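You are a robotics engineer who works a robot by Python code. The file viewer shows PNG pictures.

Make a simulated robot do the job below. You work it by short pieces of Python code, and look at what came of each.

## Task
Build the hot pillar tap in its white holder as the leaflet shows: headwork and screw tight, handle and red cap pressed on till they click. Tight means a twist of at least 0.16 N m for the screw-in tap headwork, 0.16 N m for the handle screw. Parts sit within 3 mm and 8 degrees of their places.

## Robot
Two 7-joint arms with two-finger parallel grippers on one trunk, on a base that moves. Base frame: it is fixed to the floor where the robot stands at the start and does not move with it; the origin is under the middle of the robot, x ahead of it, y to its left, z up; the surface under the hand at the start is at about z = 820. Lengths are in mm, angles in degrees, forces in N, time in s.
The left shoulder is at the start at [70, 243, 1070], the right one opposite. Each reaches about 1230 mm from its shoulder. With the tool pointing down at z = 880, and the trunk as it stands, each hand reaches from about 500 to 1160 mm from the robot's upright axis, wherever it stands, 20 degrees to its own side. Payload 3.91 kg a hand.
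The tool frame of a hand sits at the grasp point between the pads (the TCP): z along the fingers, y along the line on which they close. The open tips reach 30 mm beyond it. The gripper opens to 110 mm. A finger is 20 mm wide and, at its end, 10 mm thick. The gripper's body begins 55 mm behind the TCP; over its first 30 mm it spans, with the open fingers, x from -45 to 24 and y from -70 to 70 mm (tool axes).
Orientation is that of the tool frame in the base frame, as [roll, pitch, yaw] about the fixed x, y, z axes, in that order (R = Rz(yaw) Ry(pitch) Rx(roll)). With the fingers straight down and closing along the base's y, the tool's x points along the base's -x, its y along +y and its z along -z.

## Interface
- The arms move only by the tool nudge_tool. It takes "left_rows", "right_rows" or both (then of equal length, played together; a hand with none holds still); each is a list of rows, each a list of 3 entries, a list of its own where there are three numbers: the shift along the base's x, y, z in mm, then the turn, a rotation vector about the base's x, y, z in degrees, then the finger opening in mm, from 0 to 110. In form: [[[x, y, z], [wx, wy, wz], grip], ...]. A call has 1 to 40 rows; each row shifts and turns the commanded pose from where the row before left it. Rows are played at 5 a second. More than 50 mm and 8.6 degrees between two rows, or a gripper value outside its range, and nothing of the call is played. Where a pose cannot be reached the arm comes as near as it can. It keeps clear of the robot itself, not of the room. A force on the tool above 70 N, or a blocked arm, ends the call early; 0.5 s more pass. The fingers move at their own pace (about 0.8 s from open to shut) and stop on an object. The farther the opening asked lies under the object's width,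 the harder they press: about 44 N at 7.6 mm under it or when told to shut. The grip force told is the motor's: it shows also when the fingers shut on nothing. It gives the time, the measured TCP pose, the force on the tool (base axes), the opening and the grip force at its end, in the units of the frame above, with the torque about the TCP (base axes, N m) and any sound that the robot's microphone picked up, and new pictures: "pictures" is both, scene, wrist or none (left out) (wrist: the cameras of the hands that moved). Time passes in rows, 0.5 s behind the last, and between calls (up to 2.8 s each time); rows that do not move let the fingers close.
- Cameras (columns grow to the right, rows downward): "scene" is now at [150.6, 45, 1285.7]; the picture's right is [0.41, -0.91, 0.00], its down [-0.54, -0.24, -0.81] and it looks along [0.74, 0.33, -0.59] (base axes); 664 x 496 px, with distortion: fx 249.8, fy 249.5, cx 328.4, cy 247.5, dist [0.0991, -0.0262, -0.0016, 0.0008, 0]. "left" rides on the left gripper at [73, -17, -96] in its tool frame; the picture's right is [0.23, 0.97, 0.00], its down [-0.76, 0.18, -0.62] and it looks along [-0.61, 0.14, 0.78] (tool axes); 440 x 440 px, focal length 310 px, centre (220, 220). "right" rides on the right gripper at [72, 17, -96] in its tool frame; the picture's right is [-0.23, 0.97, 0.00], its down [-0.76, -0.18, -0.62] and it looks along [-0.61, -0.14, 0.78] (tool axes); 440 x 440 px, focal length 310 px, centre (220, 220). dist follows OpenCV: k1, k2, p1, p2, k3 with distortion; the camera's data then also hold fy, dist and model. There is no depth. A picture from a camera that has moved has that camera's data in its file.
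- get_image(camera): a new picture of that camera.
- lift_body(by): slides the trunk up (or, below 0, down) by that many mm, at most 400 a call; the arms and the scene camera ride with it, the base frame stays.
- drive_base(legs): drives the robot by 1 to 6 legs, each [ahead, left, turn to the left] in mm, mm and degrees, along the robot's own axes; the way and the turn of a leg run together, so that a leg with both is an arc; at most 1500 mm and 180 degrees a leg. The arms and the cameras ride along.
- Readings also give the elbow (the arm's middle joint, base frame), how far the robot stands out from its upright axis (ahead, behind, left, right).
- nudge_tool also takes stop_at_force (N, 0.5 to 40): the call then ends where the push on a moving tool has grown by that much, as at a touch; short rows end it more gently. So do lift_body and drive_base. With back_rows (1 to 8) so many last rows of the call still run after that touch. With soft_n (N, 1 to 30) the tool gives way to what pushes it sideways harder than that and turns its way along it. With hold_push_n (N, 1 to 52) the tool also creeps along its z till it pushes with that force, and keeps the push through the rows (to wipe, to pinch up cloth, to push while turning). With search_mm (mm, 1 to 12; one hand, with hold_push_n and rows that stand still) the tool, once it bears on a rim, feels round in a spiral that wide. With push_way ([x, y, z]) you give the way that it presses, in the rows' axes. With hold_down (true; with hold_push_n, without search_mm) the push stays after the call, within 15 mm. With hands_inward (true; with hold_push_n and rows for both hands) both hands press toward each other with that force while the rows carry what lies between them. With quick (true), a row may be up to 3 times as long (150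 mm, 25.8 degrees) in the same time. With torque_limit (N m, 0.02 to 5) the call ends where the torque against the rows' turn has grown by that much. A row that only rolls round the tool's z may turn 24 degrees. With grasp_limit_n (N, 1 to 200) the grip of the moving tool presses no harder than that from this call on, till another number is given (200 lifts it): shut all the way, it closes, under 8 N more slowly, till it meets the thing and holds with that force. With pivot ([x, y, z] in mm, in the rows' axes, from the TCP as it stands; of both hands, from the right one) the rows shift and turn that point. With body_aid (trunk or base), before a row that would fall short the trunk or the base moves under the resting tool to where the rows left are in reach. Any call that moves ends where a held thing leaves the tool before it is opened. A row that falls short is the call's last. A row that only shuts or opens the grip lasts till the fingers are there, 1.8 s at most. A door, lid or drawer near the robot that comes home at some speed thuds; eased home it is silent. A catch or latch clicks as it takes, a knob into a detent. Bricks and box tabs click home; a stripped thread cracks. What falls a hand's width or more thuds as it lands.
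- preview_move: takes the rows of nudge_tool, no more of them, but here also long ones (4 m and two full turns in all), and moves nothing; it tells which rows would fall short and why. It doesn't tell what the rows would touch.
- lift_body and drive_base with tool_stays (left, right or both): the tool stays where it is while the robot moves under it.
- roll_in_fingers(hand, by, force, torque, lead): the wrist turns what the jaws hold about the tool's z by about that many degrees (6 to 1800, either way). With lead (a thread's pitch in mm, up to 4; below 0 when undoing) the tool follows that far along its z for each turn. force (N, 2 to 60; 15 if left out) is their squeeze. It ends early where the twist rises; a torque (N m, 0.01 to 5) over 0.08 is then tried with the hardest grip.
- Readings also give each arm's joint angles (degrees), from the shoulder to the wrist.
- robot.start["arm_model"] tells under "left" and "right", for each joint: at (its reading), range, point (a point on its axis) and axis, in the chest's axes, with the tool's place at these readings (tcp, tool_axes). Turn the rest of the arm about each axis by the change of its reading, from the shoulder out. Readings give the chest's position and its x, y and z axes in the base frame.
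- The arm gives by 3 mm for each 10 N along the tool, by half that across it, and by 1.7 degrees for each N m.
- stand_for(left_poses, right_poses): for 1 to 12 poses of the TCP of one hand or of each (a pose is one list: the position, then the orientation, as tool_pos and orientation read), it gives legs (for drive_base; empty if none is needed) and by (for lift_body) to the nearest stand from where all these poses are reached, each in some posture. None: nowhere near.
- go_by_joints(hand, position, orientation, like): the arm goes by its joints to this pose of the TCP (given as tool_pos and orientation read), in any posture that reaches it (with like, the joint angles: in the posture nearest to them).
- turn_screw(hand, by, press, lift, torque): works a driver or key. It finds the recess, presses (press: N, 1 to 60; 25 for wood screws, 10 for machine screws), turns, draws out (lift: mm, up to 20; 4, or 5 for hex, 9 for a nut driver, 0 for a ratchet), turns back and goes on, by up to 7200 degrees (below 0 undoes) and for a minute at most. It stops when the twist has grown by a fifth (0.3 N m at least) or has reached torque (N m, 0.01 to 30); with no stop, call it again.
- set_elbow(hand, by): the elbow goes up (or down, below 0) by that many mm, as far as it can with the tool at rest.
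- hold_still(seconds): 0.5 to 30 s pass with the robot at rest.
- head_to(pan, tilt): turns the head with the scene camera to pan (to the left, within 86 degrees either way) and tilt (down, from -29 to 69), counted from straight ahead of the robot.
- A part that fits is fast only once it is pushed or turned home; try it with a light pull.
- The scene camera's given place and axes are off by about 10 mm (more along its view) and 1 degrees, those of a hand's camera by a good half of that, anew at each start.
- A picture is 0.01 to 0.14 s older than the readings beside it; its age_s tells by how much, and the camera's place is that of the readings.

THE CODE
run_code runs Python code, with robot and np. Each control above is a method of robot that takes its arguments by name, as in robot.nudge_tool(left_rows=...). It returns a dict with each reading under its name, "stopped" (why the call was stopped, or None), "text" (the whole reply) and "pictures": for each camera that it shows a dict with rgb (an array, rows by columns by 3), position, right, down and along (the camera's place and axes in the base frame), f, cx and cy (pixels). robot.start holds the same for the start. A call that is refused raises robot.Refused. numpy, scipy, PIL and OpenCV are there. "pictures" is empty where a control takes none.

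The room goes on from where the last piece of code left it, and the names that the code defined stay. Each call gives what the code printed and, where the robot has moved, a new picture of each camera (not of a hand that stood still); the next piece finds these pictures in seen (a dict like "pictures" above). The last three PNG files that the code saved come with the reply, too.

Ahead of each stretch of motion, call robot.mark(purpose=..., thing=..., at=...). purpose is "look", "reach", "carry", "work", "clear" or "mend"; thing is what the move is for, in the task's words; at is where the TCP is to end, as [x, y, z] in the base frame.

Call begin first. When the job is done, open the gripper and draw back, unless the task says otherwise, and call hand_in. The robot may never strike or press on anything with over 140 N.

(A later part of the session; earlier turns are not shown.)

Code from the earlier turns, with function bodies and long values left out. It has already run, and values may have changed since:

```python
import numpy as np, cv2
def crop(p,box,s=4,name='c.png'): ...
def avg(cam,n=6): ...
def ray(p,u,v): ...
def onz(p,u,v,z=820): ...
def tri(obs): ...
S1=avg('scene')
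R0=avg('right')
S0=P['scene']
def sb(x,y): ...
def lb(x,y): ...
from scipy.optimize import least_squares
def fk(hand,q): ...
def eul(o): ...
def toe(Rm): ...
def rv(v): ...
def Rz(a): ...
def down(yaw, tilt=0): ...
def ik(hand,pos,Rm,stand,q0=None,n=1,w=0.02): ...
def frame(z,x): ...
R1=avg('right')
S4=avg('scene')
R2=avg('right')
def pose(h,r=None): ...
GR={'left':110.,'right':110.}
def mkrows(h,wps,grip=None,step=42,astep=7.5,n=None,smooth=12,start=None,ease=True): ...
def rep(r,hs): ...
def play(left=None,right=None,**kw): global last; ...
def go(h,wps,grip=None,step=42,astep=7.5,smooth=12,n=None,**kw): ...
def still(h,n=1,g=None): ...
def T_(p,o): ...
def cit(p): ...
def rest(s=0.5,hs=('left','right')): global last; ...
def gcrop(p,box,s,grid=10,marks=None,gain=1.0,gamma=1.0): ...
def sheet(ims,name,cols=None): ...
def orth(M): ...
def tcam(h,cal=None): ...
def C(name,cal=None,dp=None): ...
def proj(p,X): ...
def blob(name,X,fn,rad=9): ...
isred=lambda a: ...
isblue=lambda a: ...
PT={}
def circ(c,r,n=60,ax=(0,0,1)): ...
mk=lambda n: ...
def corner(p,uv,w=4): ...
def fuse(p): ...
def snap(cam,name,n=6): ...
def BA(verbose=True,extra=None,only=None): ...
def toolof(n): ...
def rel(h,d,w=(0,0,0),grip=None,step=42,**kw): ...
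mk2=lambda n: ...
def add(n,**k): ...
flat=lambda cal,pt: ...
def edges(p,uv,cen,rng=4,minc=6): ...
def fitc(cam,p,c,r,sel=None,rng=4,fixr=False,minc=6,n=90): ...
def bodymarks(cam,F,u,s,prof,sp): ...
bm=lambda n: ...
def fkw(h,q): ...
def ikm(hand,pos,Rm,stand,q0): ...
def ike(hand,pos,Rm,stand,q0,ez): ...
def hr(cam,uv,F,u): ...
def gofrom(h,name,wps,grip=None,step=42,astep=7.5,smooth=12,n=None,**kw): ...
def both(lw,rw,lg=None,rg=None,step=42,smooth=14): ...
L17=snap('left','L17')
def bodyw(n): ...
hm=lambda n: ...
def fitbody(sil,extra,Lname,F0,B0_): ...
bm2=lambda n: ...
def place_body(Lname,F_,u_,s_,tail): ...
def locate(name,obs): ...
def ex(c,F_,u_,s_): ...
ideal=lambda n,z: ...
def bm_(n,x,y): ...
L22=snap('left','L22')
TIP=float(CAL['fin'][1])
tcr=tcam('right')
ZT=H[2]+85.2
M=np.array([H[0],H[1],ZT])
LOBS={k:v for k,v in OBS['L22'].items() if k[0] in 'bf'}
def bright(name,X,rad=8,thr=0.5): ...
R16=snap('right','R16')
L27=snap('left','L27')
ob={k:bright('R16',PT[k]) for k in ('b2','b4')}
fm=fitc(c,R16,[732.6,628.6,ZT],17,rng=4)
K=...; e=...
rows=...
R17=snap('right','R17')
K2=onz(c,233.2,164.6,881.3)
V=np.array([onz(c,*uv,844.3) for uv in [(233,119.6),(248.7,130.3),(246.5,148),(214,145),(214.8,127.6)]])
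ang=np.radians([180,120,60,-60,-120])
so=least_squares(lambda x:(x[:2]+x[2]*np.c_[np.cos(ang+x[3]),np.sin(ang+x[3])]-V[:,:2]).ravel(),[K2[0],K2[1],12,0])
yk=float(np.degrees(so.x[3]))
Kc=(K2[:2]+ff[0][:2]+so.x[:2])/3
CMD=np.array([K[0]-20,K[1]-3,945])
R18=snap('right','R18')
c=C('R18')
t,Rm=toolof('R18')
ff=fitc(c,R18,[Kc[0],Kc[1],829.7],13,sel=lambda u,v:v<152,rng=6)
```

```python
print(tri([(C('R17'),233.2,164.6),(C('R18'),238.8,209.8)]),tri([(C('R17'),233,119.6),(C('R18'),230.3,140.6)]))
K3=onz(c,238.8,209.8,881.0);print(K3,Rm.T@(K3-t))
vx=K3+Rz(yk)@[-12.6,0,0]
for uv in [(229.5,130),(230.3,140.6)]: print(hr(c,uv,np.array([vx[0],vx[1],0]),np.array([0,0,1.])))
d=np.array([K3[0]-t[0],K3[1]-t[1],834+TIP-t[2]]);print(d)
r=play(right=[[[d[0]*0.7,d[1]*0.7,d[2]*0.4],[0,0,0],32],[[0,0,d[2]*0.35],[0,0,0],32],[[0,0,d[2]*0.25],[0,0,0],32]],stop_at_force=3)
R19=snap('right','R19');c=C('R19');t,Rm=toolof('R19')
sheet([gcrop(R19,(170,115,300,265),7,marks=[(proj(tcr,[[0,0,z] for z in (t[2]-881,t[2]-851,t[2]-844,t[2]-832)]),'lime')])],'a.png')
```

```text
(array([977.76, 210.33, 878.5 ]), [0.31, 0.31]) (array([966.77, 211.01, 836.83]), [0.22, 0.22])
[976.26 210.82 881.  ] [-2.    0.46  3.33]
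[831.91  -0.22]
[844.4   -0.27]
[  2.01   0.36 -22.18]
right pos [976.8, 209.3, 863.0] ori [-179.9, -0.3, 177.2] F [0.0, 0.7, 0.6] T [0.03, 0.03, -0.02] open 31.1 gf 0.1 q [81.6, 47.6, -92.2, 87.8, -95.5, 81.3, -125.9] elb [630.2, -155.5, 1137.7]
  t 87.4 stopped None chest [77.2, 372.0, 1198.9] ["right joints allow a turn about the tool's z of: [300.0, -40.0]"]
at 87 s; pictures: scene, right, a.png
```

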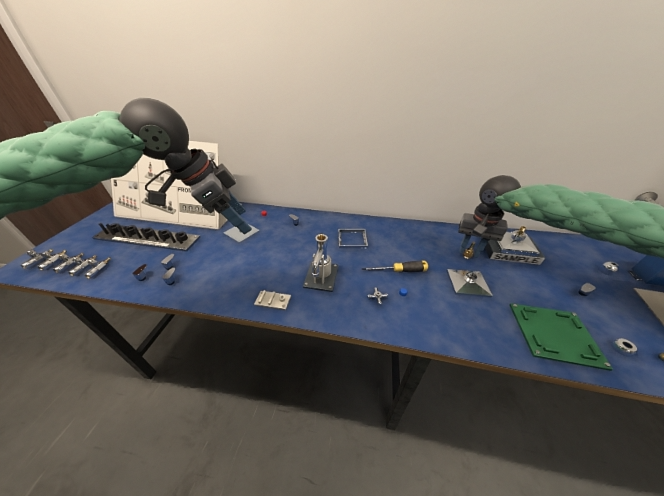

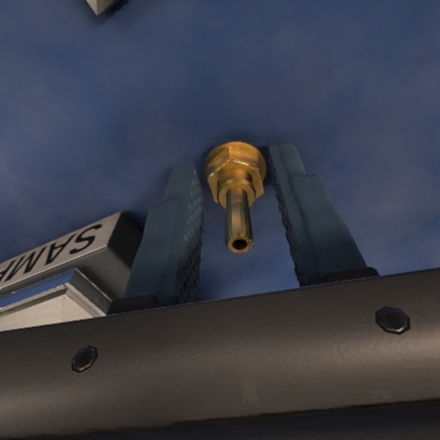

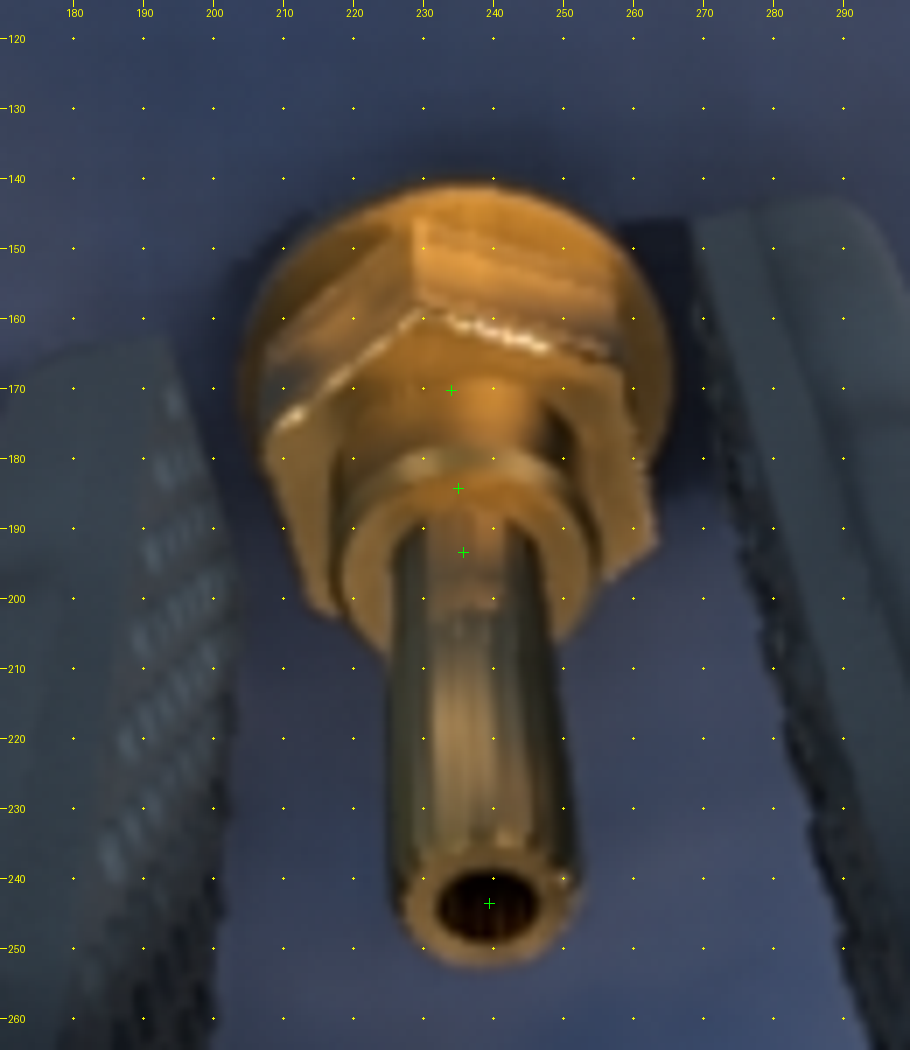

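```python
play(right=still('right',3,0),grasp_limit_n=30)
R20=snap('right','R20');t,Rm=toolof('R20');ZK=t[2]-820.5
M=np.array([733.1,628.5,964.2])
robot.mark(purpose="carry", thing="screw-in tap headwork into the tap body", at=[733.1,628.5,1004])
Rk=down(70);tk=np.array([M[0],M[1],1028])
rows=mkrows('right',[(t+[-3,3,75],down(0)),([775,560,1052],down(62)),(tk+[0,0,20],Rk),(tk,Rk)],start=(t,Rm))
print(robot.preview_move(right_rows=rows)['text'])
play(right=rows+still('right',2))
R21=snap('right','R21');L28=snap('left','L28');locate('L28',LOBS)
t,Rm=toolof('R21');print(t,ZK)
km=lambda n,t,Rm:[(proj(C(n),circ(t+Rm@[0,0,ZK-hh],r)),'red') for hh,r in ((0,10.5),(11.5,14))]+[(proj(C(n),circ(M,17.1)),'lime')]
sheet([gcrop(R21,(170,60,320,260),4.5,marks=km('R21',t,Rm)),gcrop(L28,(150,165,225,255),10,marks=km('L28',t,Rm))],'a.png')
```

```text
right pos [977.1, 209.7, 862.7] ori [-179.8, -0.2, 177.2] F [0.4, -0.7, -0.3] T [-0.01, -0.04, 0.01] open 24.8 gf 28.7 q [81.5, 47.6, -92.2, 87.8, -95.7, 81.2, -125.8] elb [630.2, -155.5, 1137.7]
  t 88.3 stopped None chest [77.3, 372.0, 1198.9] ['left_mean force: [0.14, 0.13, -0.21]', 'right_mean force: [0.11, 0.23, 0.08]', "right joints allow a turn about the tool's z of: [300.0, -40.0]"]
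every row is in reach
right pos [732.0, 628.5, 1023.7] ori [179.7, -0.2, -110.1] F [-0.1, 0.4, -0.3] T [-0.06, 0.0, 0.02] open 24.8 gf 28.9 q [90.9, 16.8, -88.4, 100.4, -89.1, 91.4, -155.7] elb [719.2, 120.3, 1208.8]
  t 92.9 stopped None chest [77.7, 374.3, 1198.0] ['left_mean force: [-0.04, 0.14, 0.01]', 'right_mean force: [0.04, -0.12, -0.86]', "right joints allow a turn about the tool's z of: [330.0, -10.0]"]
[ 731.86  628.02 1024.35] 42.54253273609288
at 93 s; pictures: scene, right, a.png
```

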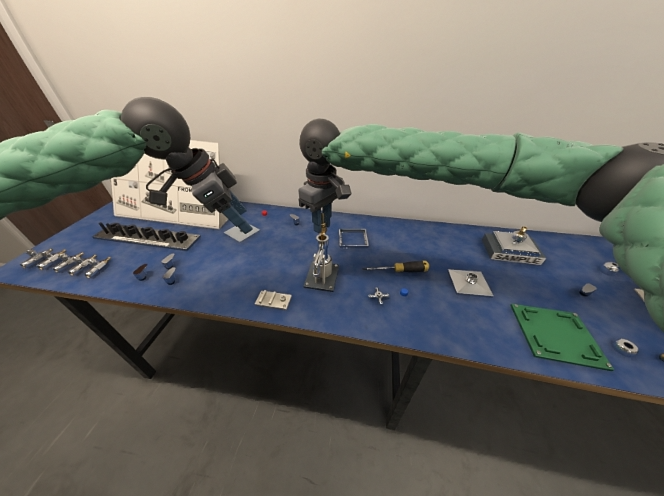

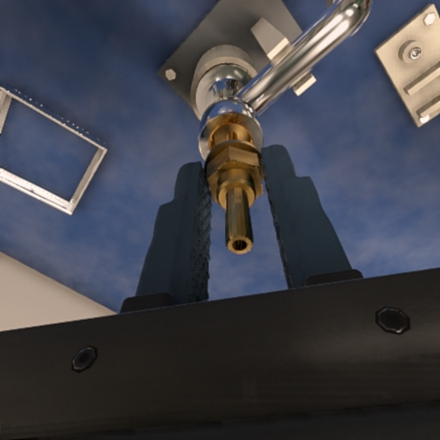

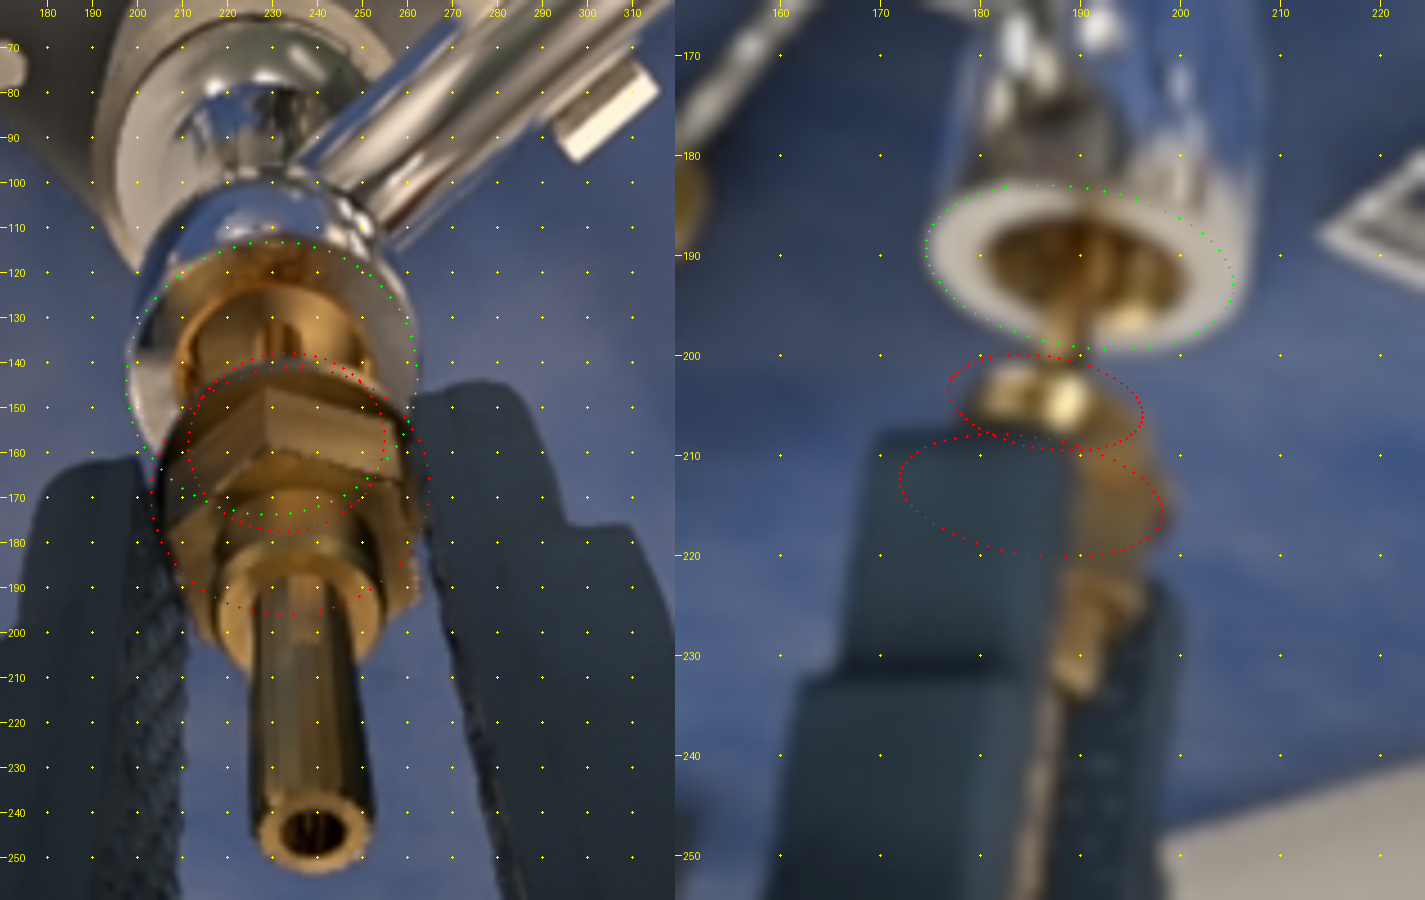

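```python
def side(name):
    p=snap('left',name);locate(name,LOBS);return p
r=play(right=[[[0,0,-2],[0,0,0],0]]*3,stop_at_force=2.5)
R22=snap('right','R22');L29=side('L29');t,Rm=toolof('R22')
mt=Rm.T@(M-t);fm=fitc(tcr,R22,mt,17.1,sel=lambda u,v:v<150,rng=4);fi=fitc(tcr,R22,fm[0],11.8,sel=lambda u,v:v<141,rng=3);print(t,mt,fm[:3],fi[:3])
sheet([gcrop(R22,(180,90,290,200),7,marks=[(fm[3],'red'),(fi[3],'red')]),gcrop(L29,(150,165,225,245),10,marks=km('L29',t,Rm))],'a.png')
```

```text
right pos [733.1, 626.5, 1019.2] ori [179.7, -0.2, -110.1] F [0.3, -0.2, -0.3] T [0.0, -0.02, 0.04] open 24.8 gf 28.7 q [90.6, 17.0, -88.6, 100.5, -89.4, 91.2, -155.7] elb [723.6, 123.2, 1205.4]
  t 93.9 stopped None chest [77.8, 374.2, 1198.0] ["right joints allow a turn about the tool's z of: [330.0, -10.0]"]
[ 733.06  626.06 1019.61] [-2.47  0.58 55.4 ] (array([-1.81,  0.98, 55.4 ]), 17.0, 0.26) (array([-0.39,  0.61, 55.4 ]), 10.36, 0.16)
at 94 s; pictures: scene, right, a.png
```

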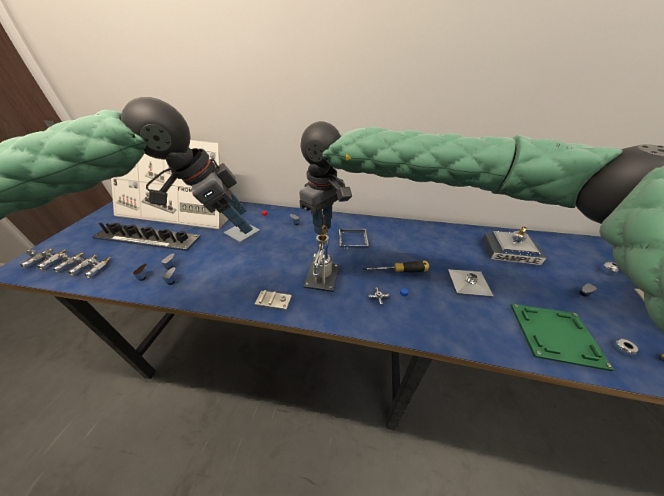

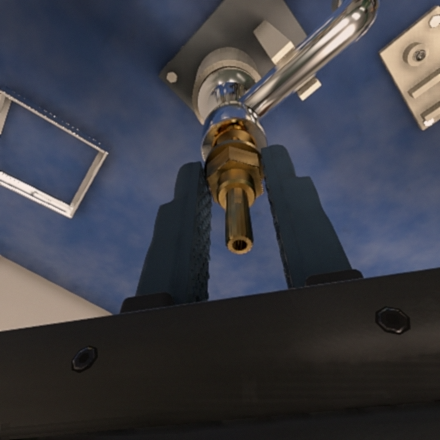

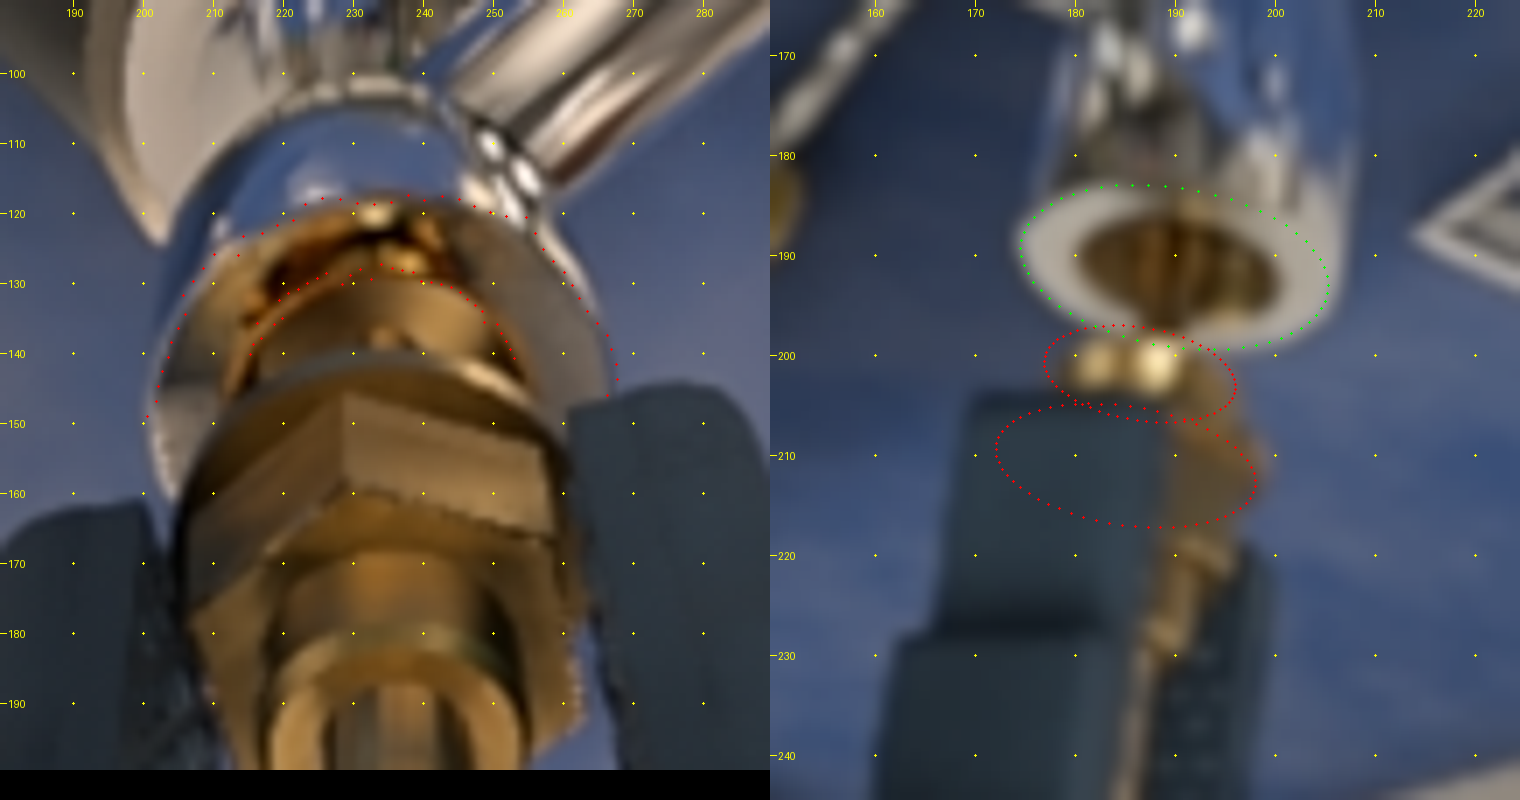

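```python
r=play(right=[[[-0.2,1.2,0.3],[0.1,0.15,0],0],[[-0.1,0.6,0],[0.1,0.15,0],0],[[0,0,-1],[0,0,0],0]]+[[[0,0,-1.8],[0,0,0],0]]*13,stop_at_force=4)
R23=snap('right','R23');L30=side('L30');t,Rm=toolof('R23');print('bottom',t[2]-ZK,t)
sheet([gcrop(R23,(180,100,290,260),5),gcrop(L30,(150,160,225,240),10,marks=km('L30',t,Rm))],'a.png')
```

```text
right pos [731.9, 627.6, 1005.3] ori [179.2, 0.1, -110.2] F [0.7, 0.5, -1.4] T [0.0, 0.06, 0.03] open 24.8 gf 29.3 q [89.6, 16.9, -89.0, 100.4, -90.1, 90.3, -155.8] elb [722.5, 120.4, 1195.7]
  t 97.2 stopped stopped in row 14 (right hand): the force on the tool changed by as much as was asked; the commanded pose now lies on the row's line, as far along as the tool got chest [77.8, 374.3, 1197.9] ["right joints allow a turn about the tool's z of: [330.0, -10.0]", "stopped in row 14 (right hand): the force on the tool changed by as much as was asked; the commanded pose now lies on the row's line, as far along as the tool got"]
bottom 962.7567586336853 [ 732.85  627.85 1005.3 ]
at 97 s; pictures: scene, right, a.png
```

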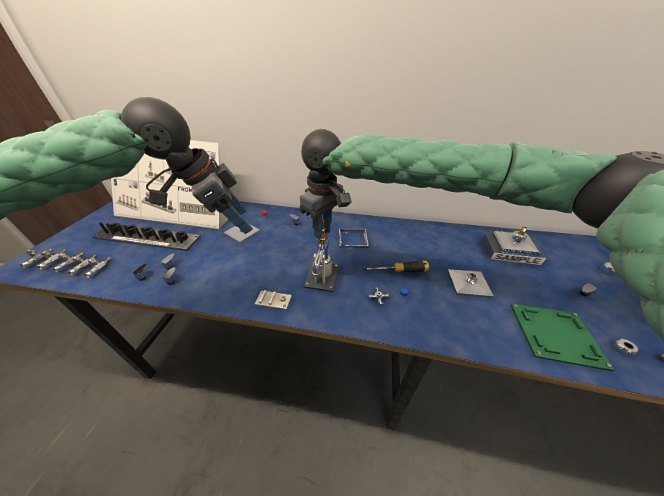

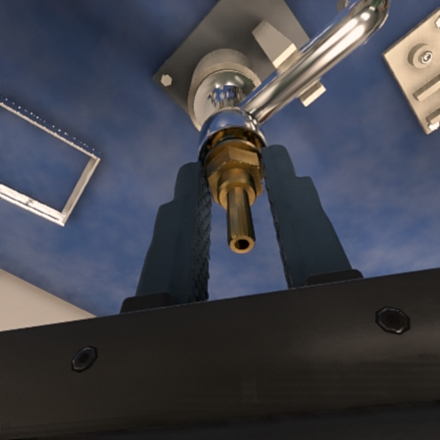

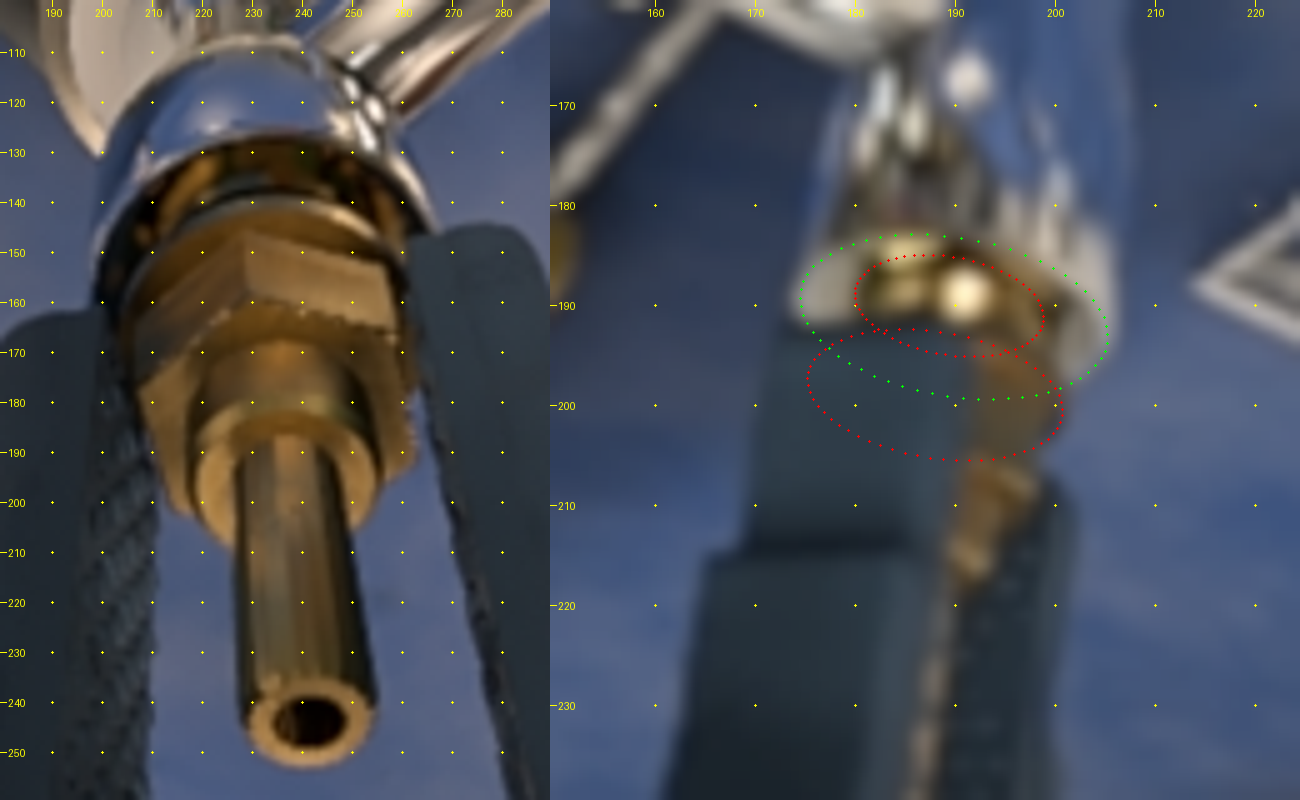

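```python
mt=Rm.T@(M-t);fm=fitc(tcr,R23,mt,17.1,sel=lambda u,v:v<158 and u<262,rng=3,fixr=True);print(mt,fm[:3])
def level(Rm):
    z=Rm[:,2];w=np.cross(z,[0,0,-1]);return np.degrees(w)
w=level(Rm);print(w)
robot.mark(purpose="work", thing="screw-in tap headwork", at=[733,628,998])
play(right=[[[0,0,-0.5],[float(x) for x in w*0.8],0]],pivot=[0,0,-40])
r=play(right=still('right',5),hold_push_n=5)
r=play(right=[[[0,0,0],[0,0,-10],0]]*9,hold_push_n=5,torque_limit=0.14)
R24=snap('right','R24');L31=side('L31');t,Rm=toolof('R24');print('bottom',t[2]-ZK,t)
sheet([gcrop(R24,(180,100,290,260),5),gcrop(L31,(150,160,225,240),10,marks=km('L31',t,Rm))],'a.png')
```

```text
[-0.58 -0.53 41.1 ] (array([-0.59,  0.23, 41.1 ]), 17.1, 0.1)
[-0.4  -0.63 -0.  ]
right pos [731.4, 627.8, 1005.3] ori [179.8, 0.0, -110.2] F [-0.8, 0.6, 0.4] T [0.02, 0.08, 0.02] open 24.8 gf 28.8 q [89.7, 16.8, -89.2, 100.4, -90.4, 90.4, -155.7] elb [726.2, 119.8, 1195.6]
  t 97.6 stopped None chest [77.4, 374.2, 1198.0] ["right joints allow a turn about the tool's z of: [330.0, -10.0]"]
right pos [732.0, 627.6, 1005.1] ori [179.9, 0.0, -110.2] F [-0.2, -0.3, 3.5] T [0.03, 0.11, -0.01] open 24.8 gf 29.1 q [89.7, 16.8, -89.2, 100.3, -90.5, 90.4, -155.8] elb [726.2, 119.8, 1195.6]
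  t 98.8 stopped None chest [77.0, 373.9, 1198.1] ['left_mean force: [-0.02, -0.29, 0.04]', 'right_mean force: [-0.61, 0.53, 3.78]', "right joints allow a turn about the tool's z of: [330.0, -10.0]"]
right pos [732.2, 628.2, 1003.8] ori [-180.0, -0.3, 160.2] F [-0.9, 0.2, 3.2] T [0.03, -0.03, 0.03] open 24.8 gf 28.5 q [89.0, 16.8, -88.4, 100.3, -91.0, 91.1, -66.1] elb [719.8, 119.6, 1189.8]
  t 101.1 stopped None chest [77.3, 373.9, 1198.0] ["right joints allow a turn about the tool's z of: [240.0, -100.0]"]
bottom 961.566640873549 [ 733.52  628.54 1004.11]
at 101 s; pictures: scene, right, a.png
```

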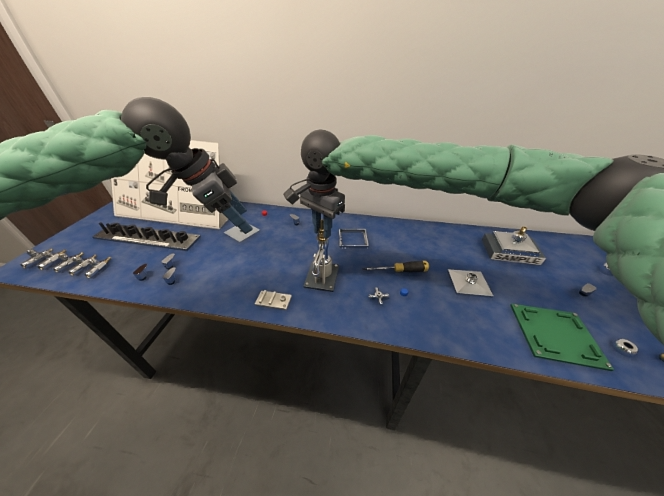

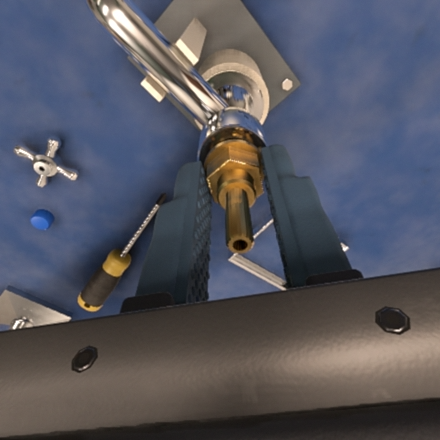

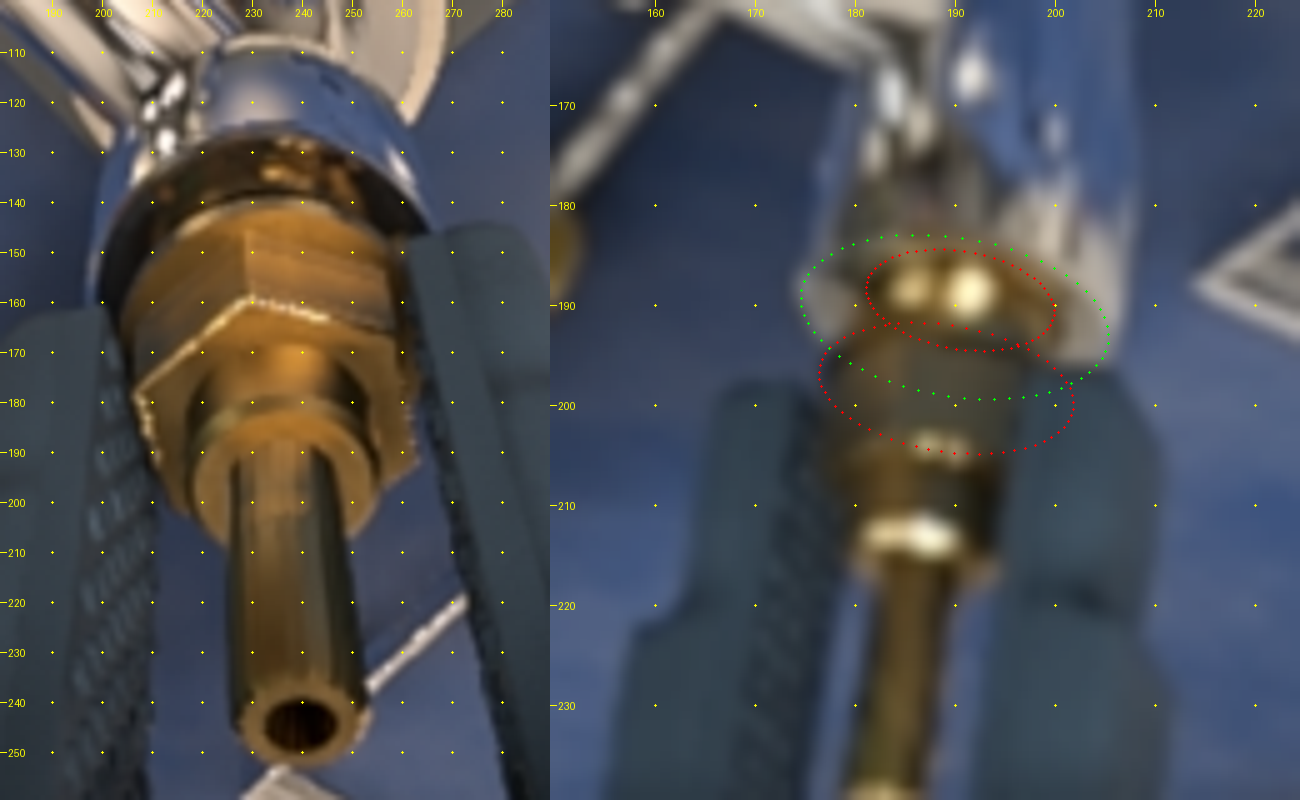

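```python
r=play(right=[[[0,0,0],[0,0,-15],0]]*14,hold_push_n=5,torque_limit=0.14)
R25=snap('right','R25');L32=side('L32');t,Rm=toolof('R25');print('bottom',t[2]-ZK,t)
sheet([gcrop(R25,(180,100,290,260),5),gcrop(L32,(150,160,225,240),10,marks=km('L32',t,Rm))],'a.png')
```

```text
right pos [732.4, 629.0, 1003.0] ori [179.9, 0.0, -50.0] F [-0.6, -2.4, 2.9] T [-0.04, 0.02, 0.05] open 24.8 gf 28.0 q [86.4, 16.6, -85.5, 100.3, -93.2, 93.8, 144.1] elb [719.9, 122.3, 1169.4]
  t 104.3 stopped None chest [77.2, 373.8, 1198.0] ["right joints allow a turn about the tool's z of: [30.0, -310.0]"]
bottom 960.8750802825105 [ 732.81  628.25 1003.42]
at 104 s; pictures: scene, right, a.png
```

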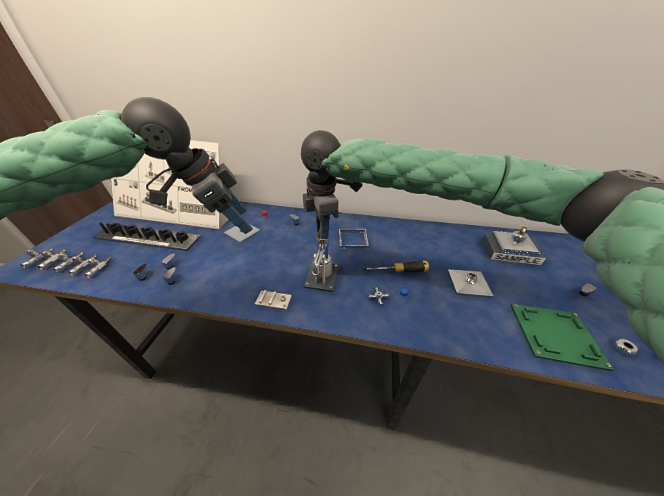

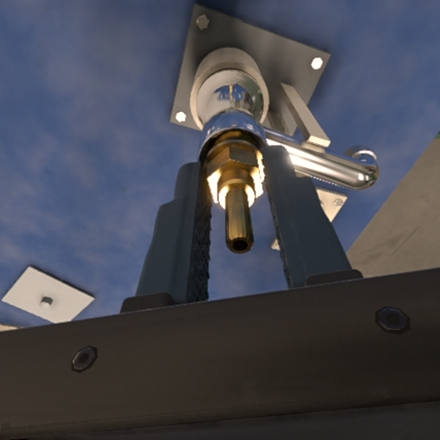

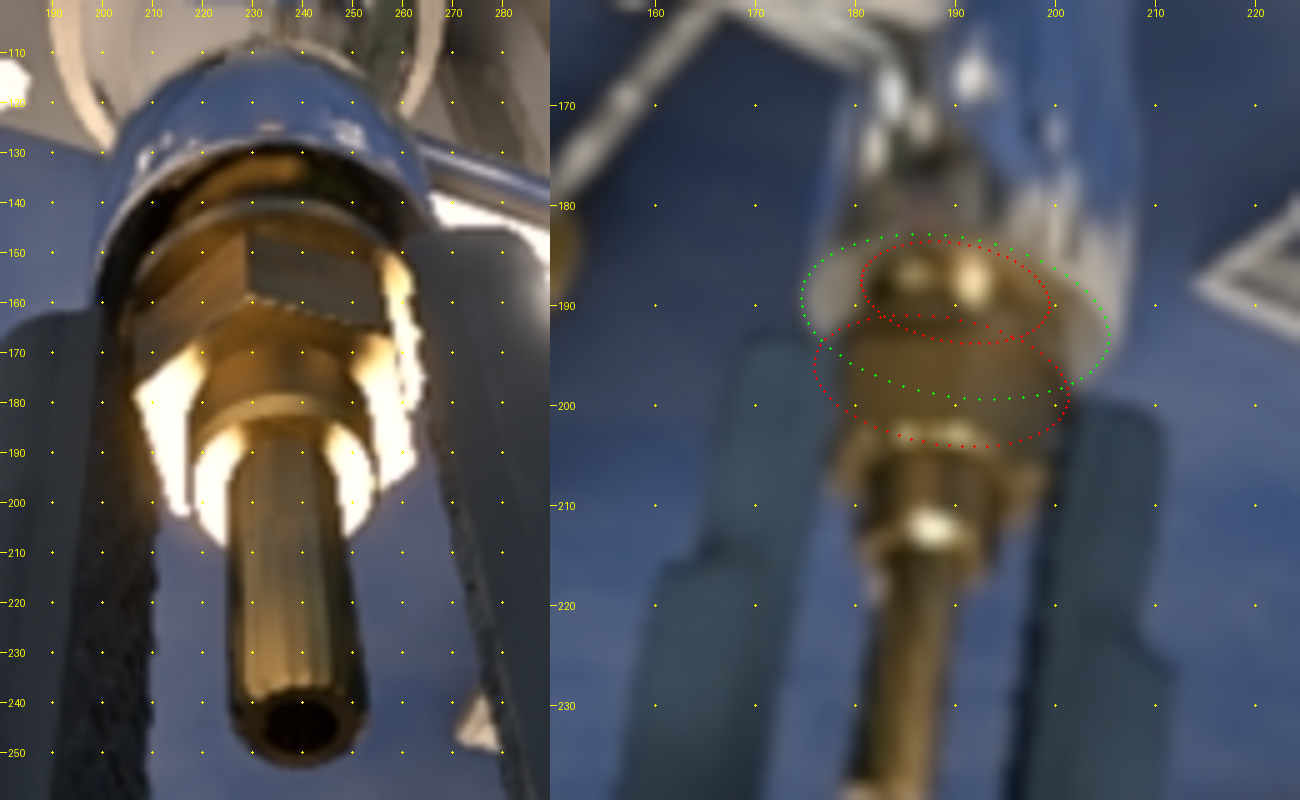

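```python
last=robot.roll_in_fingers(hand='right',by=1440,force=15,torque=0.25,lead=1.8);rep(last,['right']);GR['right']=last['right_opening']
R26=snap('right','R26');L33=side('L33');t,Rm=toolof('R26');print('bottom',t[2]-ZK,t)
sheet([gcrop(R26,(170,100,300,260),5),gcrop(L33,(150,160,225,240),10,marks=km('L33',t,Rm))],'a.png')
```

```text
right pos [733.1, 625.5, 999.2] ori [-179.6, 0.8, 104.1] F [0.3, 0.3, 0.1] T [0.0, 0.03, 0.01] open 38.9 gf 0.0 q [85.2, 16.4, -84.6, 100.2, -93.9, 95.3, -10.1] elb [722.6, 124.7, 1157.4]
  t 164.7 stopped the twist at the wrist rose to the torque asked for chest [78.3, 374.1, 1197.6] ['left_mean force: [-0.26, 0.01, -0.27]', 'right_mean force: [0.22, -0.17, -0.27]', 'fingers rolled: 1159.0', 'strokes: 9', 'stopped: the twist at the wrist rose to the torque asked for']
bottom 956.0830672560658 [733.52 626.27 998.63]
at 165 s; pictures: scene, right, a.png
```

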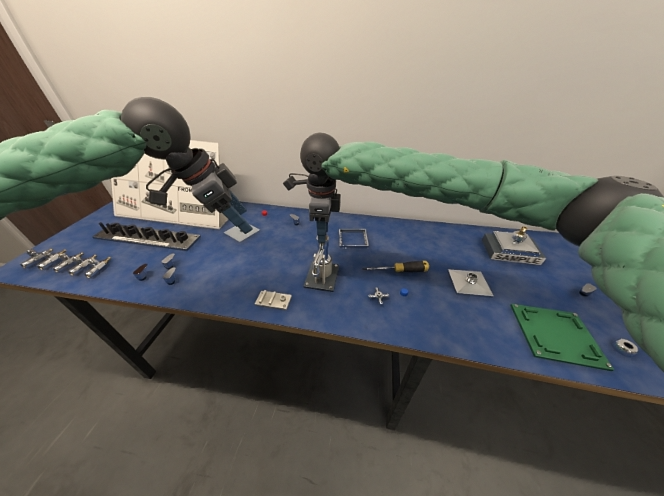

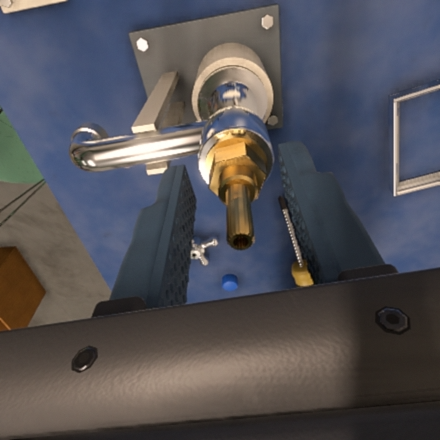

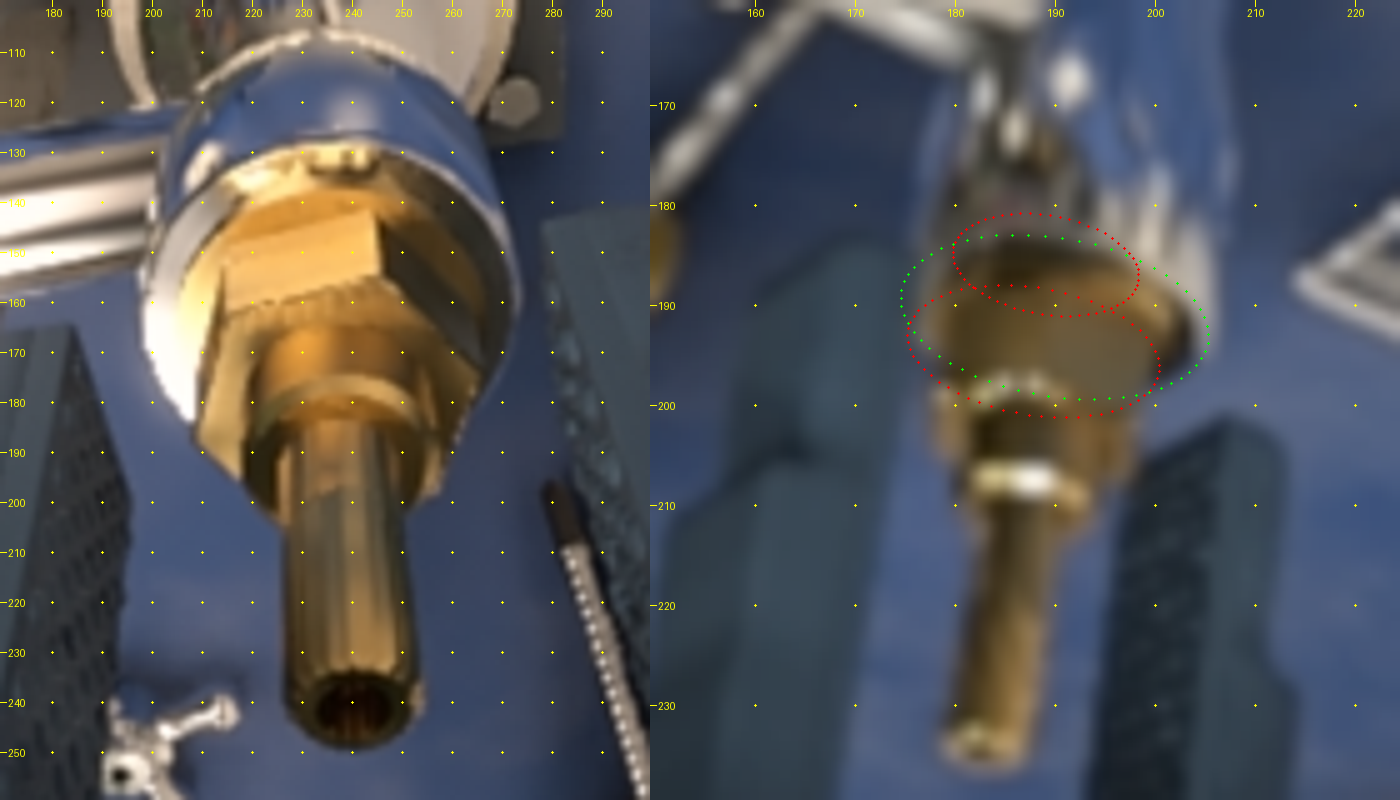

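```python
ob={k:bright('R26',PT[k]) for k in ('b2','b3')};print(locate('R26',ob))
SP,e=tri([(C('R26'),240.3,241.6),(C('L33'),183.2,234.3)]);print('spindle top',SP,e)
sa=lambda x,y:(500+x/5-.5,130+y/5-.5);s1=lambda x,y:(364+x/9-.5,168+y/9-.5);s2=lambda x,y:(440+x/6-.5,230+y/6-.5)
print('TL',tri([(C('S0'),*sa(346,128)),(C('S1'),*s1(55,60)),(C('S2'),*s2(227,235))]))
print('BL',tri([(C('S0'),*sa(160,760)),(C('S1'),*s1(112,932)),(C('S2'),*s2(225,887)),(C('R0'),247/3,410/3),(C('R1'),325/3,322/3)]))
print('back',tri([(C('S0'),*sa(60,552)),(C('R0'),437/3,700/3),(C('R1'),471/3,580/3)]))
Sh,e=tri([(C('R0'),520/3-.5,787/3-.5),(C('R1'),541/3-.5,655/3-.5),(C('S1'),210+964/7-.5,195+240/7-.5)]);print('shroud',Sh,e)
sheet([gcrop(R0,(70,215,210,330),7),gcrop(S1,(335,170,395,250),9)],'a.png')
sheet([gcrop(S4,(570,180,664,340),6),gcrop(L17,(275,55,350,140),8),gcrop(R1,(90,190,210,330),5)],'b.png')
```

```text
[-0.5   0.83  0.46  0.05  0.04  0.02]
spindle top [ 733.53  627.59 1015.92] [0.31, 0.31]
TL (array([ 949.58, -201.12, 1088.6 ]), [0.1, 0.45, 0.38])
BL (array([ 803.85, -216.58,  823.74]), [3.04, 2.57, 0.56, 0.52, 1.01])
back (array([ 995.3 , -195.46,  824.3 ]), [1.67, 0.9, 0.8])
shroud [1046.63 -156.82  855.11] [0.5, 0.17, 0.33]
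at 165 s; pictures: a.png, b.png
```

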